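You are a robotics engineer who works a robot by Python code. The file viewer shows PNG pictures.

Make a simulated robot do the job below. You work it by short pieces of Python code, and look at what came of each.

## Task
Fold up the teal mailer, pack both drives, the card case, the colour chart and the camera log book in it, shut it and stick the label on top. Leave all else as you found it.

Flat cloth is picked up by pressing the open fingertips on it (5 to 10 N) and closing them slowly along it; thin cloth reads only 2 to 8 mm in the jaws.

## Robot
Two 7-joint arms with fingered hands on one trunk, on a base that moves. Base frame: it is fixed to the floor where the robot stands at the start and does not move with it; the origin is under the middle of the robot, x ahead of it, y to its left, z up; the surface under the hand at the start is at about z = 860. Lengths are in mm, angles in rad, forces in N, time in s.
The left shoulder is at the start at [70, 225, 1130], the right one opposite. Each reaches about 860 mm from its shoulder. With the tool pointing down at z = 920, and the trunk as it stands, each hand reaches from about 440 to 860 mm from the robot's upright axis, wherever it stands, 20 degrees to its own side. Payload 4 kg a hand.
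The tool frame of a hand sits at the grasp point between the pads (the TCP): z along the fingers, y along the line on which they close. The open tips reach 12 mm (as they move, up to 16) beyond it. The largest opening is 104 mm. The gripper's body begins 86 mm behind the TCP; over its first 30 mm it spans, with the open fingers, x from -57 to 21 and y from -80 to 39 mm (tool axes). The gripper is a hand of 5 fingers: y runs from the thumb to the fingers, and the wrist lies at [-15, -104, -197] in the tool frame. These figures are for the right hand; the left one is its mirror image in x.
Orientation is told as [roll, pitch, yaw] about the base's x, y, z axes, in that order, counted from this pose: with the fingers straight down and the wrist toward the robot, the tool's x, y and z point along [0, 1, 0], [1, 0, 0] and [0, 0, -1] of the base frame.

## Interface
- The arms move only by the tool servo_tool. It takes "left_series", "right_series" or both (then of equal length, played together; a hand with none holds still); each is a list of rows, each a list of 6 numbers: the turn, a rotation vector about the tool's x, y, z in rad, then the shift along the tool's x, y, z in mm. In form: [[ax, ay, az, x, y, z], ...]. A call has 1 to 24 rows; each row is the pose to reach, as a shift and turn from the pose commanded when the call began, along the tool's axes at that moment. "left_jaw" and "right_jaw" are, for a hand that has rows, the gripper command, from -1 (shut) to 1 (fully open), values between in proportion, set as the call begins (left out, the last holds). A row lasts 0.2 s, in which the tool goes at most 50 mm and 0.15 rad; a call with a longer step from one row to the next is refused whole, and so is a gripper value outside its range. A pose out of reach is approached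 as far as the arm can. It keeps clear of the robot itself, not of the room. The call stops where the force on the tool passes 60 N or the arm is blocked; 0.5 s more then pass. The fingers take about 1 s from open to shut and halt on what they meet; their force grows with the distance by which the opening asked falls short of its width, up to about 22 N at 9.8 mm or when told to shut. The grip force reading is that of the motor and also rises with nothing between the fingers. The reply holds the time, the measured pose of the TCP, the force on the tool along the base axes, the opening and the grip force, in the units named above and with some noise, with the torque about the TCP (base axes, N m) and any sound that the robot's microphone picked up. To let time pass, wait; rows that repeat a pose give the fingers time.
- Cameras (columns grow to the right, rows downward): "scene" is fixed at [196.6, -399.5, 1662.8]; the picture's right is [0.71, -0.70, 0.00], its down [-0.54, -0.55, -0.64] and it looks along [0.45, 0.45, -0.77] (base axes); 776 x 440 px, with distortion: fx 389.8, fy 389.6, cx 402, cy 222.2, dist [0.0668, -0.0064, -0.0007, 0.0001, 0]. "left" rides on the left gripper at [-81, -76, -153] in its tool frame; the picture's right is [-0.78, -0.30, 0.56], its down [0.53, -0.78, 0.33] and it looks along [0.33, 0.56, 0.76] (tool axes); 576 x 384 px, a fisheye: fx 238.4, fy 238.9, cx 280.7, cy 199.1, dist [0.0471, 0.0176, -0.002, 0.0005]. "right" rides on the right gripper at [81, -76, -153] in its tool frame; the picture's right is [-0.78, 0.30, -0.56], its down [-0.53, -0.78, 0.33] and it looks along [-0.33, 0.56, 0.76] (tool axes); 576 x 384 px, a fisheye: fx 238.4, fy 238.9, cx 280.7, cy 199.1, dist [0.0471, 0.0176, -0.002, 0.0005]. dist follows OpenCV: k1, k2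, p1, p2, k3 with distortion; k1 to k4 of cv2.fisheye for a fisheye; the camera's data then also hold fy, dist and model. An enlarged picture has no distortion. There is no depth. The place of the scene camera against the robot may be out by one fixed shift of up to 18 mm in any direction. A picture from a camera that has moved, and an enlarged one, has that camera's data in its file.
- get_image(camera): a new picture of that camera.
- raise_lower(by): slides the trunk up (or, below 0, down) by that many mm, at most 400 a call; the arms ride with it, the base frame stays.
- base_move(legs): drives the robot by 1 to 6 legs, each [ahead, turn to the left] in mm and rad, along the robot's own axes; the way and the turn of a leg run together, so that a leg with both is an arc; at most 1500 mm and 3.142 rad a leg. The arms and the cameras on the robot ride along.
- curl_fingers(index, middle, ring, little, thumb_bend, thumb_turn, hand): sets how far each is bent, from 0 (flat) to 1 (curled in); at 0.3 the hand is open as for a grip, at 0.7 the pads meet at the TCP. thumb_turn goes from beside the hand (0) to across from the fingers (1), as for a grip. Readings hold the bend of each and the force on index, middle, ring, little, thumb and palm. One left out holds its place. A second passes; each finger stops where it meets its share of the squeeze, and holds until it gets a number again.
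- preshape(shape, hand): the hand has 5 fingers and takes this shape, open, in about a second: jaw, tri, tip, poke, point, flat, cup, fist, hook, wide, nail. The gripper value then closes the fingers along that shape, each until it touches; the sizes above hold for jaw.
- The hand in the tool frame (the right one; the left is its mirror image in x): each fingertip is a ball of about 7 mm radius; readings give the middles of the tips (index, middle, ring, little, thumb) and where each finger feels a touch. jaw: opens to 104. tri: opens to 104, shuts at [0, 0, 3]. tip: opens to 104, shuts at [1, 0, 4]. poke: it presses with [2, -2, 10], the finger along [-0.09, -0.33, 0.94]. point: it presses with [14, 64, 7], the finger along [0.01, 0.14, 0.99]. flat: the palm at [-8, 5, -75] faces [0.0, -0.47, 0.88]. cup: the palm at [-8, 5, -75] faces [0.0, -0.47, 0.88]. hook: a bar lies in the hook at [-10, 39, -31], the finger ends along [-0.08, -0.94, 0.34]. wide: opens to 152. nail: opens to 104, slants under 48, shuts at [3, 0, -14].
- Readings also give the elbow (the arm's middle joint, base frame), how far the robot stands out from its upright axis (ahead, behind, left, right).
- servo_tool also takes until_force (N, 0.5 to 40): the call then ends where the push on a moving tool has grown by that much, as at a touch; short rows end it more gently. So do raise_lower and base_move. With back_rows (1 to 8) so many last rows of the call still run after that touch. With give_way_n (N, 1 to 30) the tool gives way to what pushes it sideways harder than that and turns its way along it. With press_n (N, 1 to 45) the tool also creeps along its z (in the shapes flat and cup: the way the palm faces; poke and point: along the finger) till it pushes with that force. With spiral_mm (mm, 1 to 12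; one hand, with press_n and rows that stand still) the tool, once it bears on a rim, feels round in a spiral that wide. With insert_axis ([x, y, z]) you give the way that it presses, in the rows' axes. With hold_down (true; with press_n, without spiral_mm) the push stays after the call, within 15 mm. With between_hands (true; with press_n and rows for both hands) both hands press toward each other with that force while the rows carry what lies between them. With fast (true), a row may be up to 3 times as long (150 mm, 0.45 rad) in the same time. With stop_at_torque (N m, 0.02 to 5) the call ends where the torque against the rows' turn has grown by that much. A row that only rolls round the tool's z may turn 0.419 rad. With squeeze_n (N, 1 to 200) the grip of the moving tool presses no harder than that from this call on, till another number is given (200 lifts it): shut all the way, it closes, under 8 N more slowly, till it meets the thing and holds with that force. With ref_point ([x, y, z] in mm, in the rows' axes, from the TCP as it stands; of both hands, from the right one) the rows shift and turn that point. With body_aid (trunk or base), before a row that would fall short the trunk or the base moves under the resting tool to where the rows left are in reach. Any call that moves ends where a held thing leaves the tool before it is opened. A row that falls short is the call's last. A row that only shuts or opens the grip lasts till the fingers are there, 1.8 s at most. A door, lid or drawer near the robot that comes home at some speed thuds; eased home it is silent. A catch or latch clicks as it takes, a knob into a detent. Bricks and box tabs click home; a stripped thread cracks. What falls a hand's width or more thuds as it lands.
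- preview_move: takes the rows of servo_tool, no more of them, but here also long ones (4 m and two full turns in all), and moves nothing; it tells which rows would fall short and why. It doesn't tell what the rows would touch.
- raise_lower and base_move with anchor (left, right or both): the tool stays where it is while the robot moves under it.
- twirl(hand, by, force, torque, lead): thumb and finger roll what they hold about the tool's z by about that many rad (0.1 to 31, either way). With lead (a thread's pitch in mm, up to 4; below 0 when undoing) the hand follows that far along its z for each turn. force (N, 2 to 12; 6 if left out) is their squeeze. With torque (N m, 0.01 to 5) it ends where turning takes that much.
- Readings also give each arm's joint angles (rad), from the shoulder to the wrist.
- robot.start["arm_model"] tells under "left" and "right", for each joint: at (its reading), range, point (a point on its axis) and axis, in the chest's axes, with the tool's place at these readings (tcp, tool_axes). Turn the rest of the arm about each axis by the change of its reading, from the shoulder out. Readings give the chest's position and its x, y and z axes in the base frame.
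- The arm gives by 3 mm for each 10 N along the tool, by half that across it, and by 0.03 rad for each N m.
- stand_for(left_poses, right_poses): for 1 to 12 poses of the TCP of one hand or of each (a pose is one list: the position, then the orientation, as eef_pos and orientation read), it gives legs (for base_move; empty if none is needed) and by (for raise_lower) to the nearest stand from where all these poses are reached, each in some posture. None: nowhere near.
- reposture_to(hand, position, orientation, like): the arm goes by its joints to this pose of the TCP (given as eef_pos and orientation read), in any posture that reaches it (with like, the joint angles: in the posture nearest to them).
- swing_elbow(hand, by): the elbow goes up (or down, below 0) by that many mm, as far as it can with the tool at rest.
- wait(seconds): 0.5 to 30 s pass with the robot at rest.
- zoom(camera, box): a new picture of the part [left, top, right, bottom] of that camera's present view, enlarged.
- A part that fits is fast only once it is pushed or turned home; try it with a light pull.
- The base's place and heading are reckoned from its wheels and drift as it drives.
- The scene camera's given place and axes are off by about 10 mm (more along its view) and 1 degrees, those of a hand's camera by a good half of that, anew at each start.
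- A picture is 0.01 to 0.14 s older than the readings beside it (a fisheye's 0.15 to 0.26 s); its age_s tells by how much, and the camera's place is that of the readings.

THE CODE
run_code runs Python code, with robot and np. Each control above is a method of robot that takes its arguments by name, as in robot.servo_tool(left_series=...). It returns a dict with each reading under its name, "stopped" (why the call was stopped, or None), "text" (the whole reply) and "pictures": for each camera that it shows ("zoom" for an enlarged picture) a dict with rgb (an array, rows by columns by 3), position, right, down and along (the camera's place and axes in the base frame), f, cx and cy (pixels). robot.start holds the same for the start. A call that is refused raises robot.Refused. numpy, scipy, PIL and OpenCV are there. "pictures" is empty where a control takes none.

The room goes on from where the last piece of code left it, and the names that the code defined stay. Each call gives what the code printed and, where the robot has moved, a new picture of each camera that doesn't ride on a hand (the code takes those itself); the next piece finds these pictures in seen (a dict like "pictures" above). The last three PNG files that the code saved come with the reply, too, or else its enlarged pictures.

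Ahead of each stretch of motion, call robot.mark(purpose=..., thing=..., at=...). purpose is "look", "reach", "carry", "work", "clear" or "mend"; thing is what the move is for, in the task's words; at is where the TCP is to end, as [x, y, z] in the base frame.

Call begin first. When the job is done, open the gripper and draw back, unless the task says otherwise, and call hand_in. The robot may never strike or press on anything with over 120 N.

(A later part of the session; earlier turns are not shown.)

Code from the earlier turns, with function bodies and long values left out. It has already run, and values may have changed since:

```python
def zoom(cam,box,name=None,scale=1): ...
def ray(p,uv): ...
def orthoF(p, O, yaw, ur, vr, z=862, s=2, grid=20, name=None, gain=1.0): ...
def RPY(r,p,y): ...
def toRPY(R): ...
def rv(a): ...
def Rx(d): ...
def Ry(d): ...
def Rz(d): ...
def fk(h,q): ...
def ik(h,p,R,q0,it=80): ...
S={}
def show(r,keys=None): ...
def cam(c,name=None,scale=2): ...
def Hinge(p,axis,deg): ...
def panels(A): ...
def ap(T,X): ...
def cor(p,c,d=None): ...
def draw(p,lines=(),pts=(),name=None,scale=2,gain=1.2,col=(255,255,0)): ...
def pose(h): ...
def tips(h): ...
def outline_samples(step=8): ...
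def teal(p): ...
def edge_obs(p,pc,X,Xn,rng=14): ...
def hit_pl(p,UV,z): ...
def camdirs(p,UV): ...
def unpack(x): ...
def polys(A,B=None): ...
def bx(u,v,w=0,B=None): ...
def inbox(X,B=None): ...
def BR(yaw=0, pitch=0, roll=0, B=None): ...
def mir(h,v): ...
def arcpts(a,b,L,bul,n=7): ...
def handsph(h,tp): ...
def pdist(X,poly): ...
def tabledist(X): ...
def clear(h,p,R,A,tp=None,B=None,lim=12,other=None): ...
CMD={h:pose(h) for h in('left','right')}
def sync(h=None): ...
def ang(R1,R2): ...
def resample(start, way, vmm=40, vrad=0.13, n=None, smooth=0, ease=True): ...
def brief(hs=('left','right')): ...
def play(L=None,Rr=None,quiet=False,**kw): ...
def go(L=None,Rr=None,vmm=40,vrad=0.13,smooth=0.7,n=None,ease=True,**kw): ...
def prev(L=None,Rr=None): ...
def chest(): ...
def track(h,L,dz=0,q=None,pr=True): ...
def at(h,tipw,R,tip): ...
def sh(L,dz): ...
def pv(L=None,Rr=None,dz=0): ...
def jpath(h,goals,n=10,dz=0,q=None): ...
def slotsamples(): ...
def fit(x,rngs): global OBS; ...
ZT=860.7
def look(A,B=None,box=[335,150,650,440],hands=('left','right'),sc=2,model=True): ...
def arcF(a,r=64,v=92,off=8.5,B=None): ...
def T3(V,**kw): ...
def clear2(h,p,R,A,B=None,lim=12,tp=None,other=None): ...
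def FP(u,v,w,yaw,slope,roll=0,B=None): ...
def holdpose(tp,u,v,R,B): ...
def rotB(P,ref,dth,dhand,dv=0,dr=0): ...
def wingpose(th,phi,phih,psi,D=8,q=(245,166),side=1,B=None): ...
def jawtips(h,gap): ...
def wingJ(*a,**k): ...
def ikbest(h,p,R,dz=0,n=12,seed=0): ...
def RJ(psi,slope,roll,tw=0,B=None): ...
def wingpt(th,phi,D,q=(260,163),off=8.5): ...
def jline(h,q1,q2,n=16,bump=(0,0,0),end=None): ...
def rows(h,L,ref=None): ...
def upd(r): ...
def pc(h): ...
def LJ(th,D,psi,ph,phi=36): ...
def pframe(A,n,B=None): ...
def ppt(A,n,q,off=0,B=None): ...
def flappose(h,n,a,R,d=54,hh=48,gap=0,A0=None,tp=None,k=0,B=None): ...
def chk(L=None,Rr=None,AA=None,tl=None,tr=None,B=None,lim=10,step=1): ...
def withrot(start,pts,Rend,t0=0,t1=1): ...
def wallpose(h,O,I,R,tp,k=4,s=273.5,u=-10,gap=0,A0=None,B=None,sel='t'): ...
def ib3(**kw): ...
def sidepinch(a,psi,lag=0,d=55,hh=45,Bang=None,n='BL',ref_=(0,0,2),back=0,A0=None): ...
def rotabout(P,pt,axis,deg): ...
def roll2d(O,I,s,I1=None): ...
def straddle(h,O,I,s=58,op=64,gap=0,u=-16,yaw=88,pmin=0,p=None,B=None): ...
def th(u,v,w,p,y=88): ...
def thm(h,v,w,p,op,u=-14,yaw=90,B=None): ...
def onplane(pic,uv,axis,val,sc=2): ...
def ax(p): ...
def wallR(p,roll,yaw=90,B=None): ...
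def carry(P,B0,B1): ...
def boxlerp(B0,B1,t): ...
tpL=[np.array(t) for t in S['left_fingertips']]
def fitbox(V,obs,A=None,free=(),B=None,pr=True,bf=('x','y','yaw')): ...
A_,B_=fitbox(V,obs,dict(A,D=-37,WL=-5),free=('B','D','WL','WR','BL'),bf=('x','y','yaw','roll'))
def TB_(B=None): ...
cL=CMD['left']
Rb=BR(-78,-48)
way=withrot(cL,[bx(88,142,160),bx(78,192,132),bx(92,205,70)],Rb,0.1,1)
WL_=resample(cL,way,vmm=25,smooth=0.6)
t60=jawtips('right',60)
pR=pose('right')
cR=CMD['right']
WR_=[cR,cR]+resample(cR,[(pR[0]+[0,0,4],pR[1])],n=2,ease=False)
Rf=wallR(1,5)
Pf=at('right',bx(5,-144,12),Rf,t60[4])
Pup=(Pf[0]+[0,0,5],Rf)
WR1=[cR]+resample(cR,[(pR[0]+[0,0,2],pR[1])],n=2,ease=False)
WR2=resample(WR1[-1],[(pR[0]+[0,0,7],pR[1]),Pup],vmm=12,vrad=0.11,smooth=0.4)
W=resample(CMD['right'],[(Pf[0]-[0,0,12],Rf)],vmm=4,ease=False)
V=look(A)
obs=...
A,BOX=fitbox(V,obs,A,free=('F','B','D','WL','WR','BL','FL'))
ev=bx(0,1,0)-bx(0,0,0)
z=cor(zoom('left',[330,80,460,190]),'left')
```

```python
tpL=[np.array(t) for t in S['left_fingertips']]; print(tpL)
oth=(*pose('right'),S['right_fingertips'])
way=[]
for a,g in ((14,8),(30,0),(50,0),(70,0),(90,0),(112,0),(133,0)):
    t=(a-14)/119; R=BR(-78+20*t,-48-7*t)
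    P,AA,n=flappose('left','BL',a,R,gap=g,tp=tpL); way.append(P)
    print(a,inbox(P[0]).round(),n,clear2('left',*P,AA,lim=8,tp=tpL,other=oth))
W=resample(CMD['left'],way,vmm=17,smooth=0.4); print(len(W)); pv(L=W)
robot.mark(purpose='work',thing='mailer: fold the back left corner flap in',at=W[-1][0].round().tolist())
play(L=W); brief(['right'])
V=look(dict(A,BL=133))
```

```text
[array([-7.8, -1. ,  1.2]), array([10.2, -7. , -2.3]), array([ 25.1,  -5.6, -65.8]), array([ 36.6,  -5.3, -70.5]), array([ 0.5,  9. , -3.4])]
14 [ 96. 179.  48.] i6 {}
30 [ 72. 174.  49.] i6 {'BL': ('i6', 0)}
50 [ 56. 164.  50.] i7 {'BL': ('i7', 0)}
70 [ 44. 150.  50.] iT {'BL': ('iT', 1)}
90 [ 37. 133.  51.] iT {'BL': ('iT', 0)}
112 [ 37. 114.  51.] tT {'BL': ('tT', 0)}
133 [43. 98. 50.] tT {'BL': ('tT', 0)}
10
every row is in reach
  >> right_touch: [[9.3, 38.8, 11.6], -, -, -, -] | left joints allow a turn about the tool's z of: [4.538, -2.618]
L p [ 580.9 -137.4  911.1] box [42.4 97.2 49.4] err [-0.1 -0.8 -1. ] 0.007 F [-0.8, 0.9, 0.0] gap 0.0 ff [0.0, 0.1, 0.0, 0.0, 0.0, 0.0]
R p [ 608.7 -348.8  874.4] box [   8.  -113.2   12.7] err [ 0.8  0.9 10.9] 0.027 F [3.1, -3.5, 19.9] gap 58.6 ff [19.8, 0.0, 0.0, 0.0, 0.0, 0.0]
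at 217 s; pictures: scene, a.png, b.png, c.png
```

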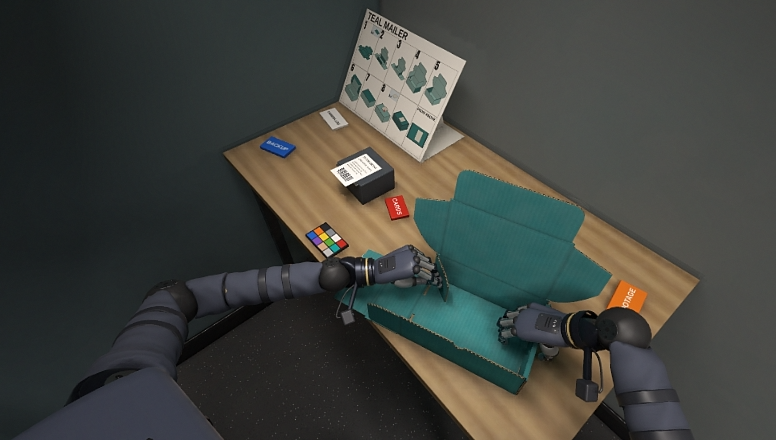

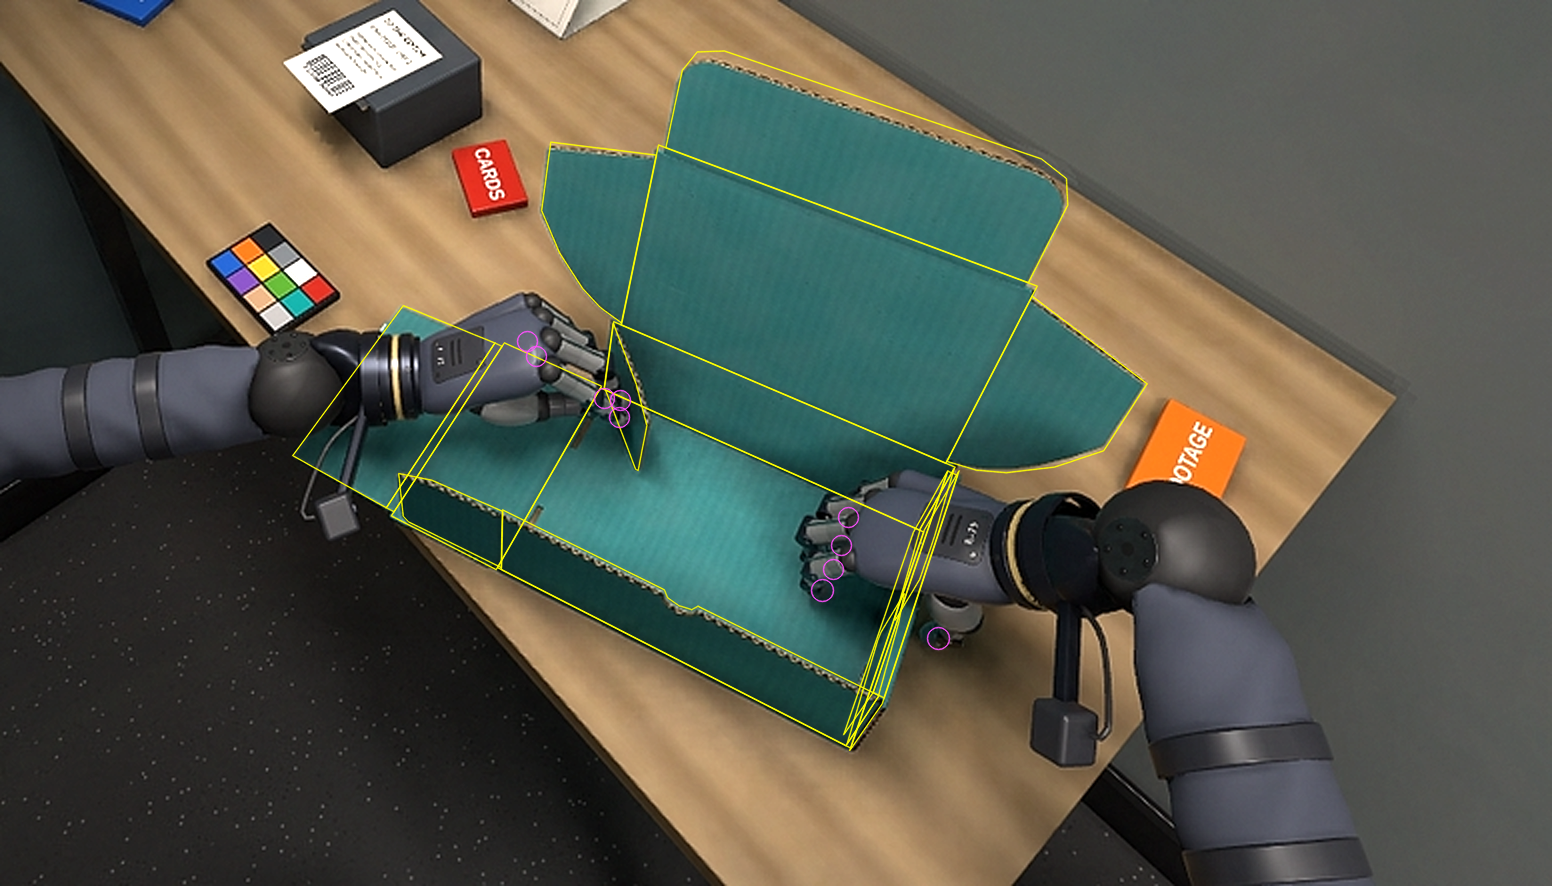

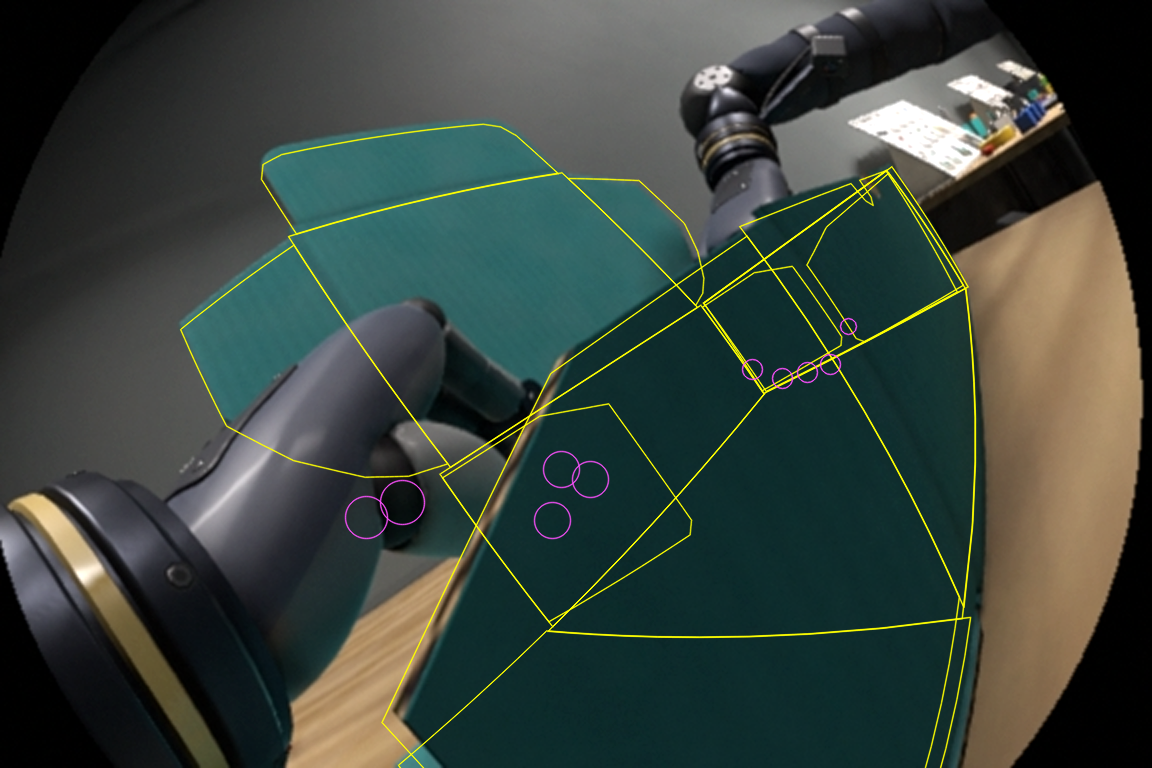

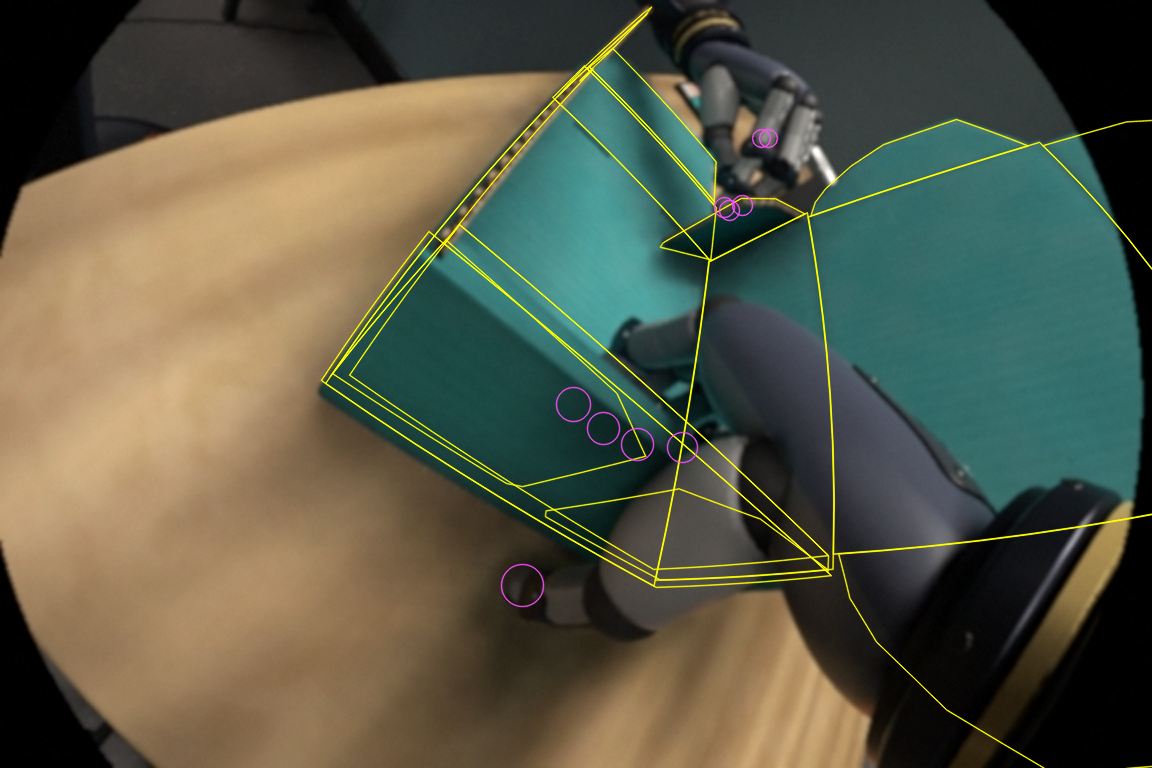

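```python
A.update(BL=88); tpL=[np.array(t) for t in S['left_fingertips']]
way=[]
for a,yw,pt,g in ((0,-70,-45,7),(22,-70,-45,0),(48,-71,-46,0),(72,-74,-48,0),(95,-78,-50,0),(115,-82,-50,0),(132,-86,-50,0)):
    R=BR(yw,pt); P,AA,n=flappose('left','FL',a,R,gap=g,tp=tpL,k=1); way.append(P)
    print(a,inbox(P[0]).round(),n,clear2('left',*P,AA,lim=8,tp=tpL,other=oth))
c=CMD['left']
pre=withrot(c,[bx(22,160,62),bx(-40,205,98),bx(-95,205,92),bx(-112,190,65)],way[0][1],0,0.7)+[way[0]]
W1=resample(c,pre,vmm=32,smooth=0.5); chk(L=W1,tl=tpL,lim=9)
W2=resample(W1[-1],way[1:],vmm=17,smooth=0.4); print(len(W1),len(W2)); pv(L=(W1+W2)[:24]); track('left',W1[-4:]+W2[:2])
```

```text
0 [-105.  164.   52.] m6 {'FL': ('m6', 7)}
22 [-80. 164.  52.] m6 {'FL': ('m6', 0)}
48 [-59. 157.  51.] tT {'FL': ('tT', 0)}
72 [-44. 146.  51.] tT {'FL': ('tT', 0)}
95 [-34. 130.  51.] iT {'FL': ('iT', 0)}
115 [-31. 114.  51.] iT {'FL': ('iT', 0)}
132 [-32.  99.  51.] iT {'FL': ('iT', 0)}
0 [('L', [38.0, 112.0, 53.0], {'BL': ('mT', -7)})]
1 [('L', [28.0, 140.0, 58.0], {'BL': ('iT', 3)})]
9 [('L', [-105.0, 164.0, 52.0], {'FL': ('m6', 7)})]
10 8
every row is in reach
  q [ 0.62  1.43 -0.96  2.18 -0.15  0.38  1.36] e 0 0.00 margin 0.34 elbow [ 116.  549. 1085.] wrist [ 353.  360. 1017.]
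  q [ 0.52  1.43 -0.92  2.23 -0.09  0.34  1.25] e 0 0.00 margin 0.29 elbow [ 111.  550. 1083.] wrist [ 335.  350. 1003.]
  q [ 0.53  1.37 -0.98  2.23 -0.13  0.27  1.23] e 0 0.00 margin 0.28 elbow [ 122.  545. 1064.] wrist [333. 330. 986.]
  q [ 0.59  1.32 -1.05  2.22 -0.15  0.24  1.23] e 0 0.00 margin 0.29 elbow [ 133.  540. 1054.] wrist [336. 318. 979.]
  q [ 0.63  1.31 -1.09  2.2  -0.15  0.25  1.25] e 0 0.00 margin 0.32 elbow [ 138.  539. 1053.] wrist [344. 319. 979.]
  q [ 0.7   1.28 -1.13  2.14 -0.18  0.27  1.3 ] e 0 0.00 margin 0.37 elbow [ 149.  536. 1050.] wrist [361. 321. 978.]
at 217 s; pictures: scene
```

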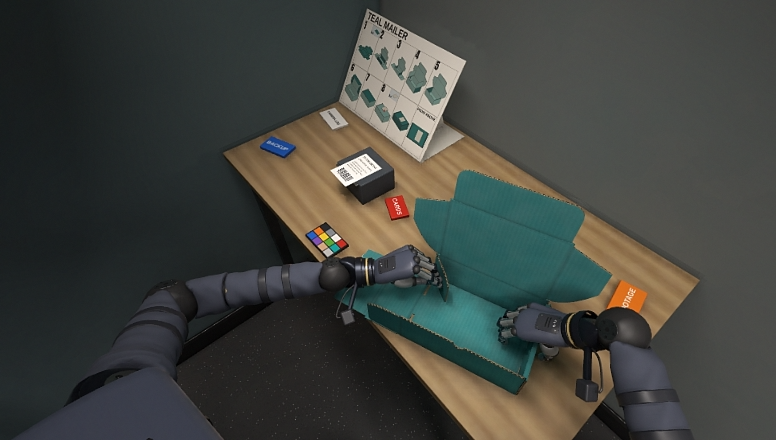

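```python
robot.mark(purpose='reach',thing='mailer: front left corner flap',at=W1[-1][0].round().tolist())
play(L=W1,quiet=True)
robot.mark(purpose='work',thing='mailer: fold the front left corner flap in',at=W2[-1][0].round().tolist())
play(L=W2); brief(['right'])
V=look(dict(A,FL=132))
```

```text
>> right_touch: [[10.3, 39.6, 12.3], -, -, -, -] | left joints allow a turn about the tool's z of: [3.84, -0.873]
  >> right_touch: [[9.8, 40.1, 13.1], -, -, -, -] | left joints allow a turn about the tool's z of: [6.283, -3.316]
L p [ 510.7 -159.   909.8] box [-31.1  96.8  48.1] err [ 1.6 -1.5 -3.1] 0.006 F [1.5, 1.3, 0.0] gap 0.0 ff [0.0, 0.1, 0.0, 0.0, 0.0, 0.1]
R p [ 608.  -349.   875.6] box [   7.3 -113.2   13.9] err [ 0.1  0.7 12.1] 0.026 F [2.7, -4.6, 20.5] gap 59.3 ff [20.5, 0.0, 0.0, 0.1, 0.1, 0.0]
at 223 s; pictures: scene, a.png, b.png, c.png
```

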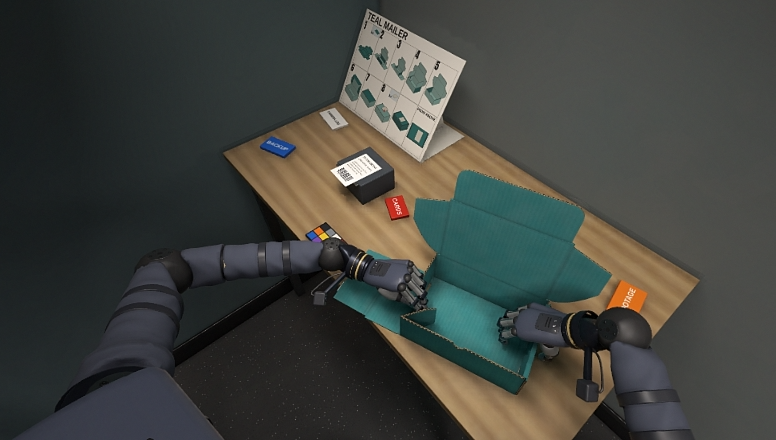

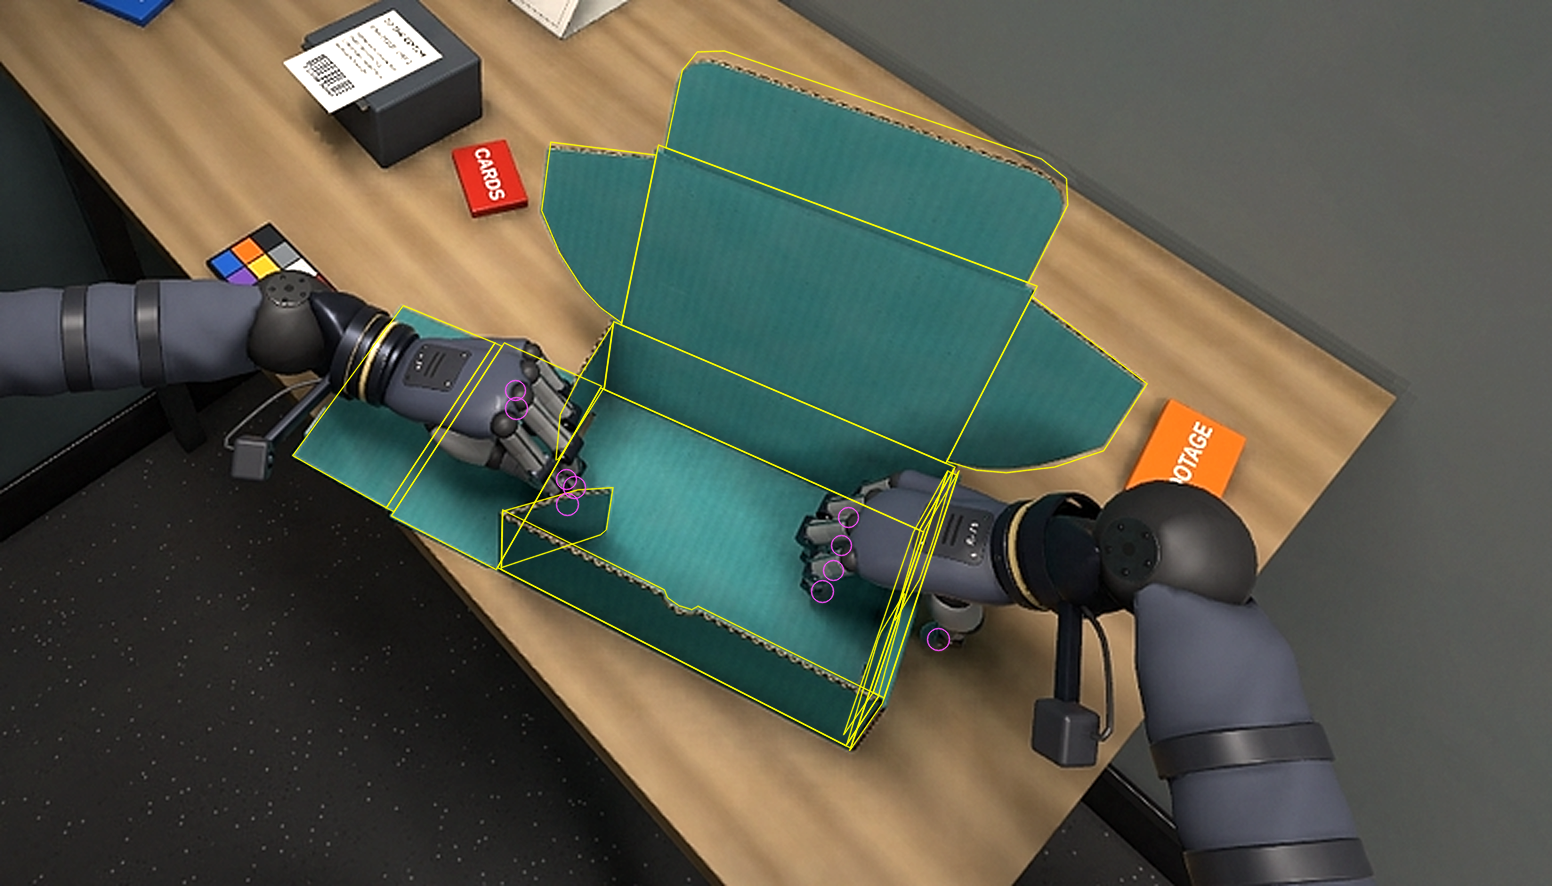

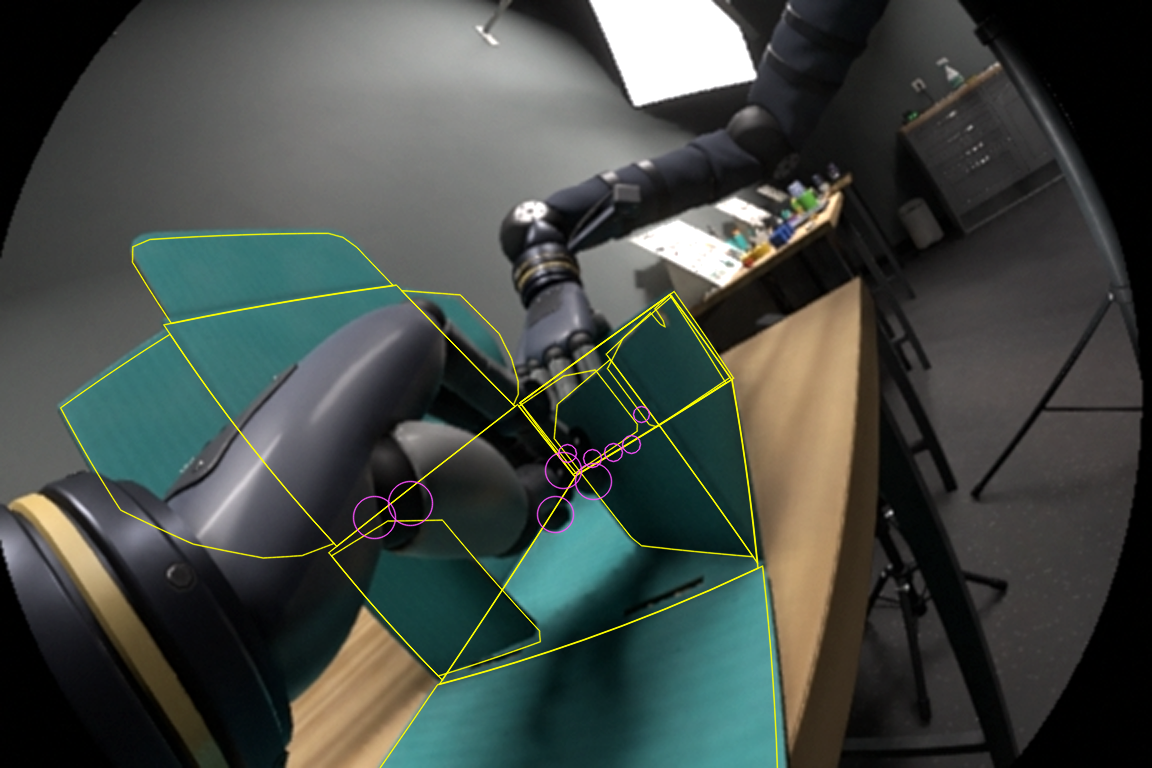

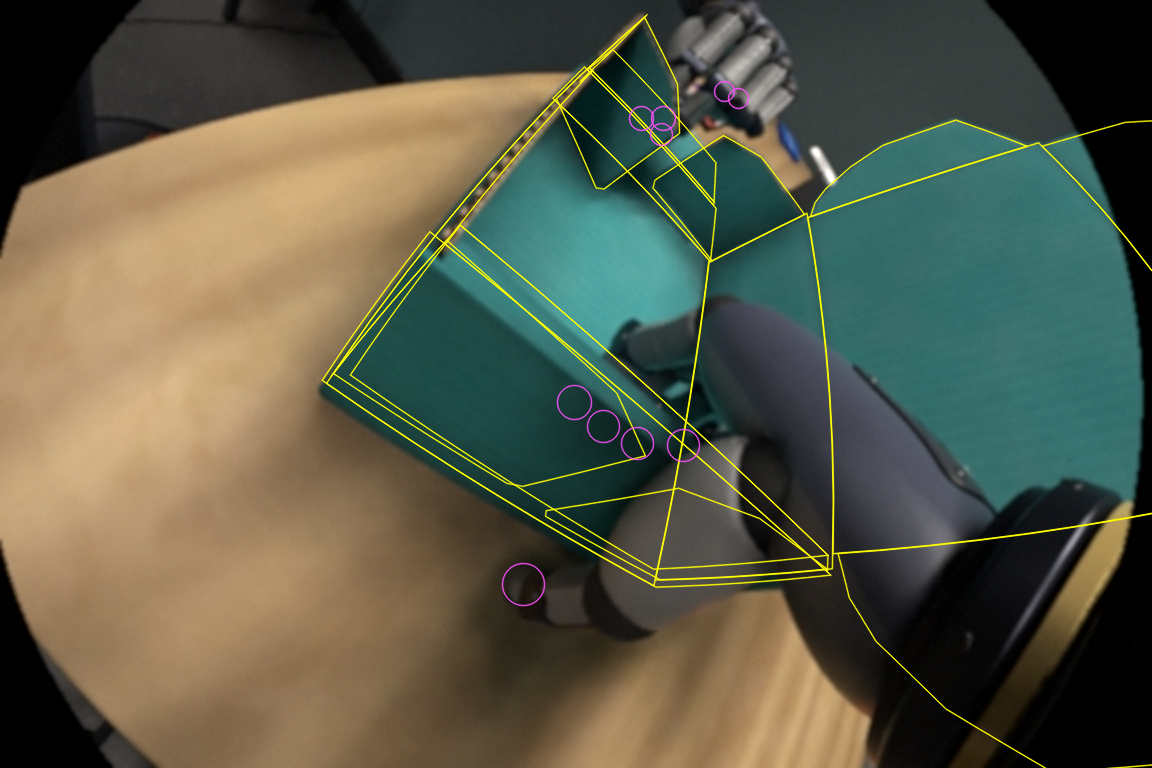

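```python
A.update(FL=88)
def hitz(pic,uv,z,sc=2):
    d=ray(pic,np.array(uv)/sc-0.25); o=np.array(pic['position']); return o+d*(z-o[2])/d[2]
for uv in [(720,884),(412,532),(200,283),(100,170),(293,455)]:
    X=hitz(V['scene'],uv,ZT); print(uv,X.round(),inbox(X).round(1))
for uv in [(862,281),(848,480),(822,640),(797,745),(764,567),(783,760)]:
    X=hitz(V['left'],uv,ZT); print(uv,X.round(),inbox(X).round(1))
t64L=jawtips('left',64)
for u in(-66,-70):
  for yw in(-80,-65):
    P,AA,n=wallpose('left',0,0,BR(yw,-57),t64L,u=u,s=279)
    print(u,yw,inbox(P[0]).round(),inbox(P[0]+P[1]@t64L[4]).round(),n,clear2('left',*P,AA,lim=14,tp=t64L))
```

```text
(720, 884) [ 410. -375.  861.] [-189.6  -81.2   -1. ]
(412, 532) [431. -88. 861.] [-86.5 188.   -1. ]
(200, 283) [456. 195. 861.] [ 18.2 451.4  -1. ]
(100, 170) [467. 359. 861.] [ 76.7 605.3  -1. ]
(293, 455) [411.  18. 861.] [-75.8 295.1  -1. ]
(862, 281) [ 406. -464.  861.] [-219.6 -164.5   -1. ]
(848, 480) [ 425. -182.  861.] [-119.6   99.5   -1. ]
(822, 640) [ 429. -114.  861.] [-96.6 163.8  -1. ]
(797, 745) [430. -85. 861.] [-87.4 190.7  -1. ]
(764, 567) [ 453. -149.  861.] [-83.4 123.5  -1. ]
(783, 760) [432. -82. 861.] [-84.2 193.4  -1. ]
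-66 -80 [-61. 254.  18.] [-65. 274. -17.] t6 {'IL': ('t6', 0), 'table': ('tT', 2)}
-66 -65 [-56. 256.  17.] [-65. 274. -18.] t6 {'IL': ('t6', 0), 'table': ('tT', 2)}
-70 -80 [-65. 254.  18.] [-69. 274. -17.] t6 {'IL': ('t6', 0), 'table': ('tT', 6)}
-70 -65 [-60. 256.  18.] [-69. 274. -17.] t6 {'IL': ('t6', 0), 'table': ('tT', 6)}
at 223 s; pictures: none, as the robot has not moved
```

```python
Rl=BR(-88,-57)
P0,AA,n=wallpose('left',0,0,Rl,t64L,u=-69,s=282,gap=4)
print(inbox(P0[0]).round(),inbox(P0[0]+P0[1]@t64L[4]).round(),n,clear2('left',*P0,AA,lim=14,tp=t64L))
Ppre=(P0[0]+ev*36,Rl)
c=CMD['left']
W1=resample(c,withrot(c,[bx(-36,160,62),bx(-52,245,82),bx(-62,285,72)],Rl),vmm=40,smooth=0.6)
W2=resample(W1[-1],[(Ppre[0]+ev*4+[0,0,25],Rl),Ppre],vmm=20,smooth=0.4)
chk(L=W1,tl=tpL); chk(L=W1[-1:],tl=jawtips('left',104),lim=20); chk(L=W2,tl=t64L,lim=15); pv(L=W1+W2+[P0])
robot.mark(purpose='reach',thing='mailer: left side wall',at=P0[0].round().tolist())
play(L=W1,quiet=True)
upd(robot.preshape(shape='jaw',hand='left'))
play(L=W2,left_jaw=64/52-1)
print(S['left_fingertips'],inbox(tips('left')[4]))
V=look(A)
```

```text
[-67. 257.  16.] [-68. 277. -19.] t6 {'IL': ('t6', 3), 'table': ('tT', 6)}
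0 [('L', [-33.0, 118.0, 55.0], {'FL': ('m7', -7)})]
1 [('L', [-66.0, 295.0, 45.0], {'IL': ('tT', 13)})]
2 [('L', [-67.0, 295.0, 26.0], {'IL': ('tT', 13)})]
every row is in reach
  >> right_touch: [[10.5, 39.3, 12.2], -, -, -, -] | left joints allow a turn about the tool's z of: [4.538, -1.222]
  >> right_touch: [[10.8, 39.9, 12.0], -, -, -, -] | left joints allow a turn about the tool's z of: [4.538, -1.396]
L p [421.9  19.8 876.5] box [-64.5 293.6  14.8] err [ 2.3  1.2 -1.1] 0.007 F [0.8, 0.9, -0.3] gap 64.2 ff [0.1, 0.0, 0.0, 0.1, 0.0, 0.1]
[[-6.1, 40.1, 3.5], [10.5, 39.7, 3.9], [27.3, 39.8, 0.4], [41.7, 40.9, -12.8], [0.9, -37.0, 3.4]] [-63.97 310.95 -18.06]
at 227 s; pictures: scene, a.png, b.png, c.png
```

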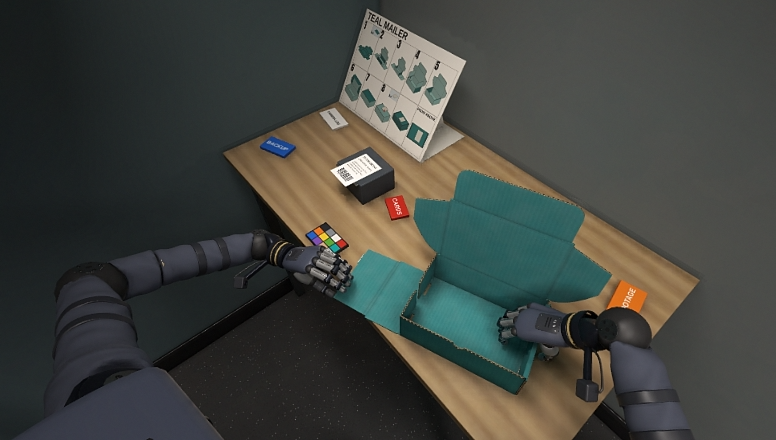

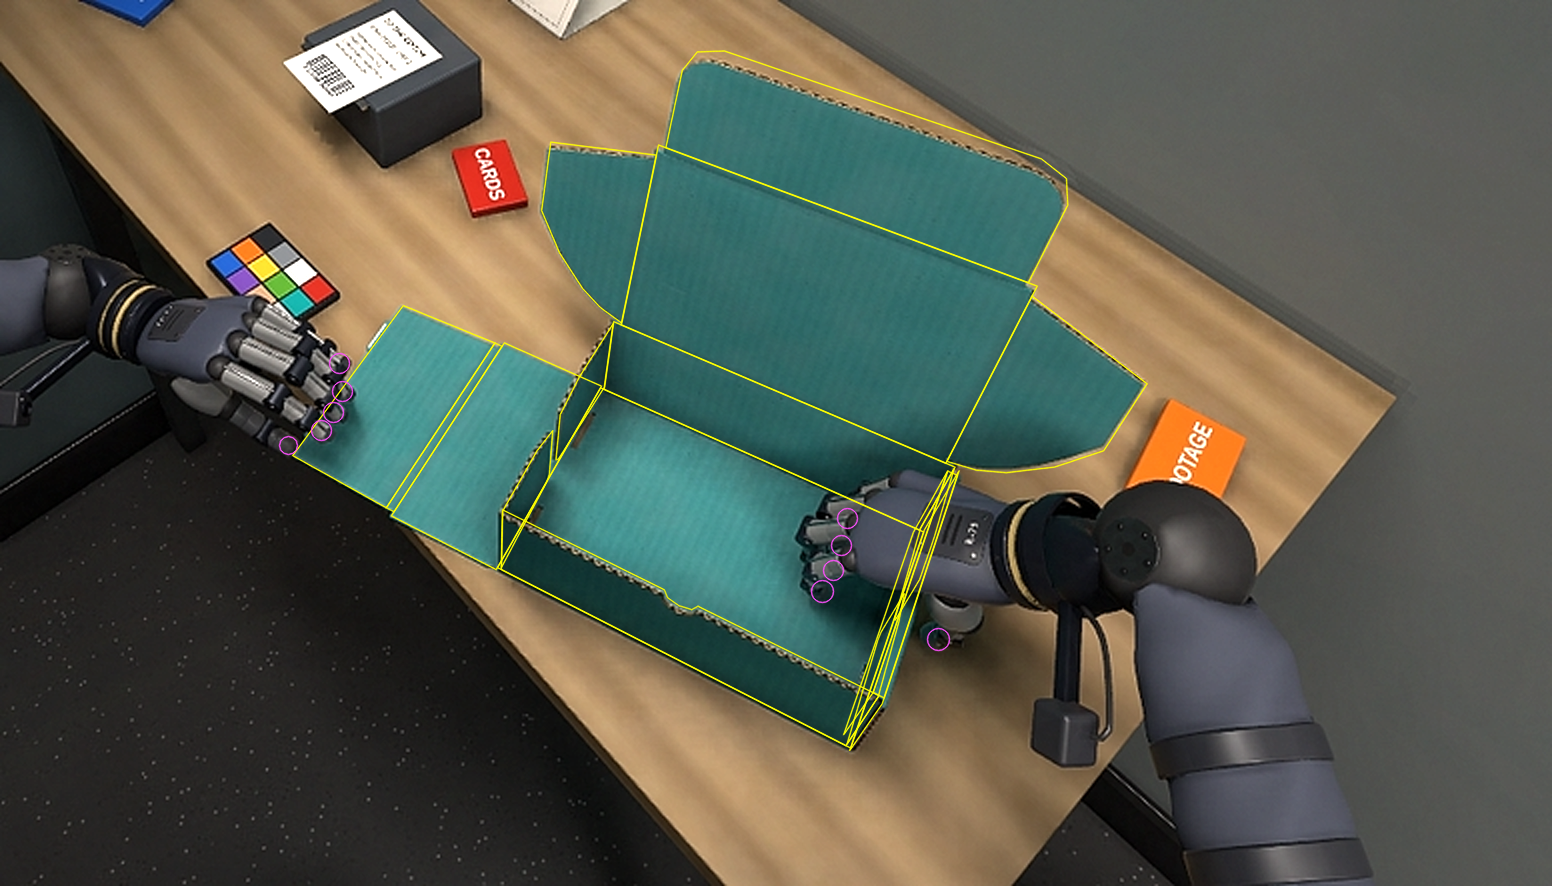

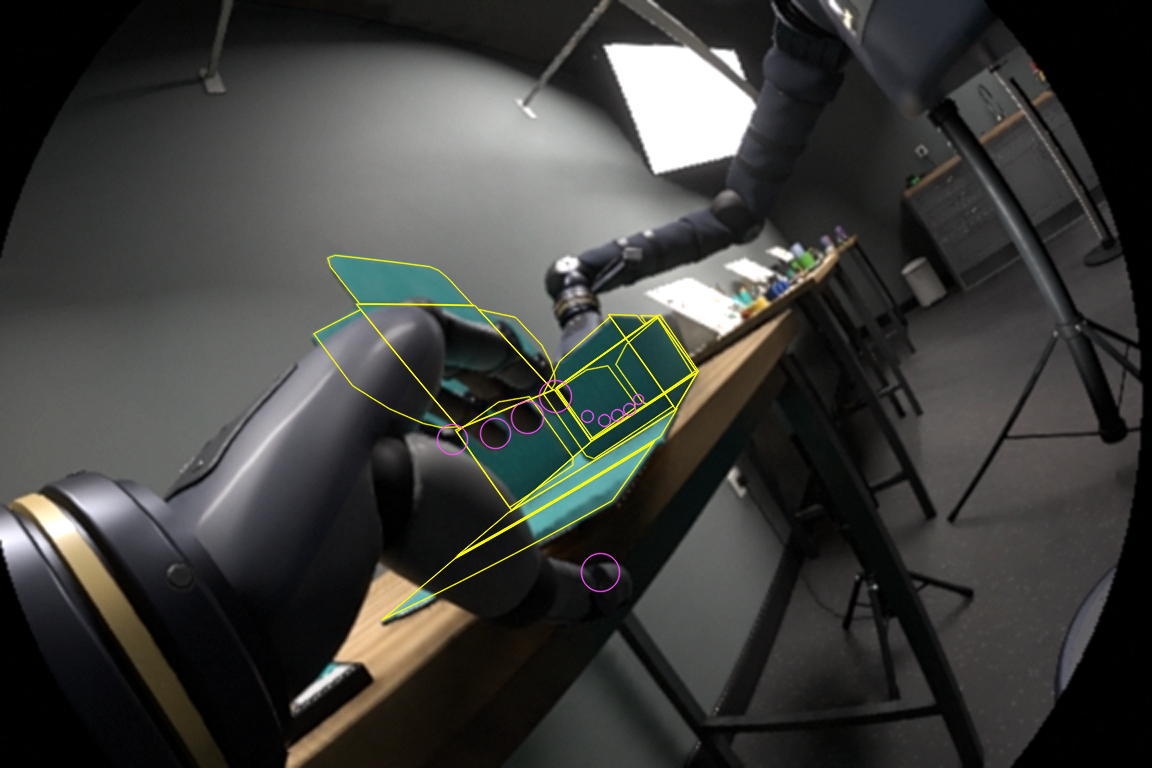

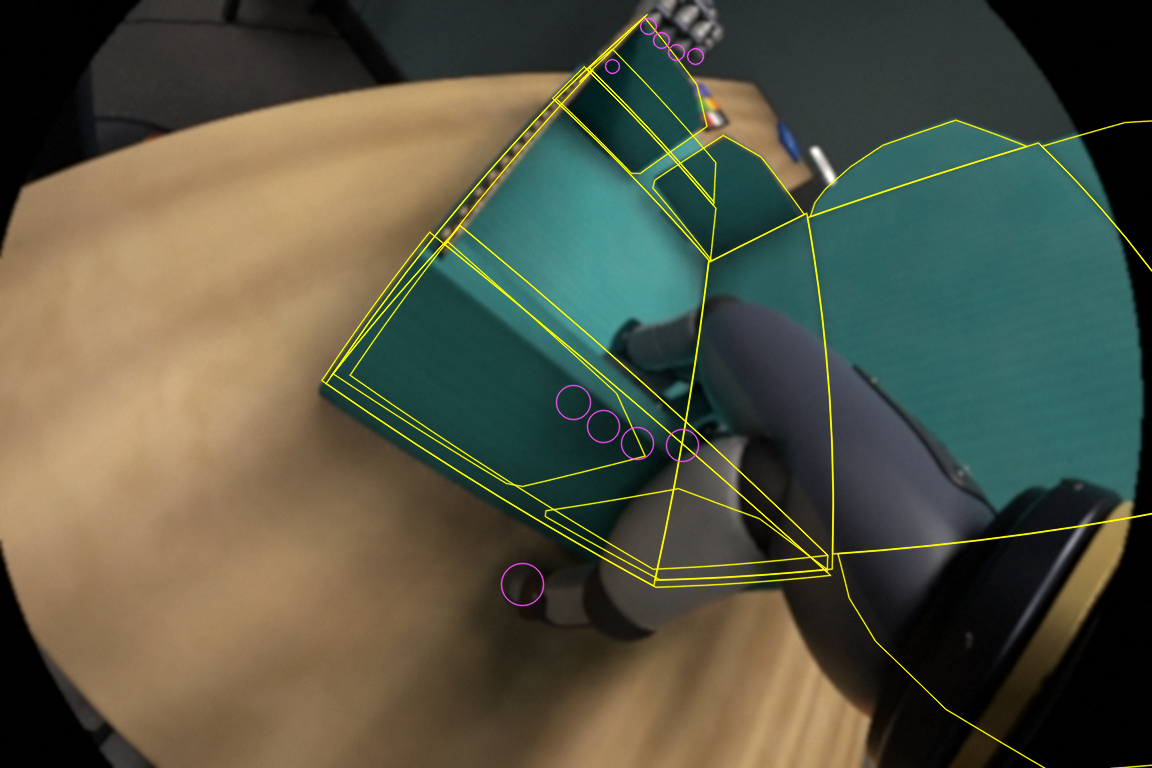

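```python
t64L=[np.array(t) for t in S['left_fingertips']]
way=[]
for O,u,yw,p_,s,g in ((0,-71.5,-88,-57,282,4),(5,-71,-88,-57,281,0),(11,-68,-88,-57,280,0),(20,-52,-86,-57,277,0)):
    P,AA,n=wallpose('left',O,0,BR(yw,p_),t64L,u=u,s=s,gap=g); way.append(P)
    print(O,inbox(P[0]).round(),inbox(P[0]+P[1]@t64L[4]).round(),n,clear2('left',*P,AA,lim=12,tp=t64L))
W=resample(CMD['left'],way[:1],vmm=14,ease=False)
W+=resample(W[-1],way[1:],vmm=16,smooth=0.3,ease=False)
robot.mark(purpose='work',thing='mailer: fold the left side wall up',at=W[-1][0].round().tolist())
play(L=W); brief(['right'])
V=look(dict(A,OL=20))
```

```text
0 [-71. 260.  14.] [-70. 277. -19.] t6 {'IL': ('t6', 3), 'table': ('tT', 8)}
5 [-70. 259.  33.] [-70. 277.  -0.] t6 {'IL': ('t6', 0), 'table': ('tT', 8)}
11 [-67. 257.  51.] [-67. 274.  18.] t6 {'IL': ('t6', 0)}
20 [-51. 249.  75.] [-51. 266.  42.] tT {'IL': ('tT', 0)}
  >> left_touch: [-, -, -, -, [0.0, -35.2, -23.5]] | right_touch: [[10.8, 40.2, 12.3], -, -, -, -] | left joints allow a turn about the tool's z of: [4.887, -1.222]
L p [451.6 -18.5 935.6] box [-47.1 248.4  73.9] err [ 3.6  0.6 -1.3] 0.006 F [-0.2, -0.1, -0.4] gap 65.1 ff [0.0, 0.0, 0.1, 0.1, 0.7, 0.0]
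R p [ 607.8 -348.9  875.7] box [   7.1 -113.1   14. ] err [-0.1  0.8 12.2] 0.026 F [2.8, -3.2, 20.2] gap 59.7 ff [20.5, 0.0, 0.1, 0.0, 0.1, 0.0]
at 229 s; pictures: scene, a.png, b.png, c.png
```

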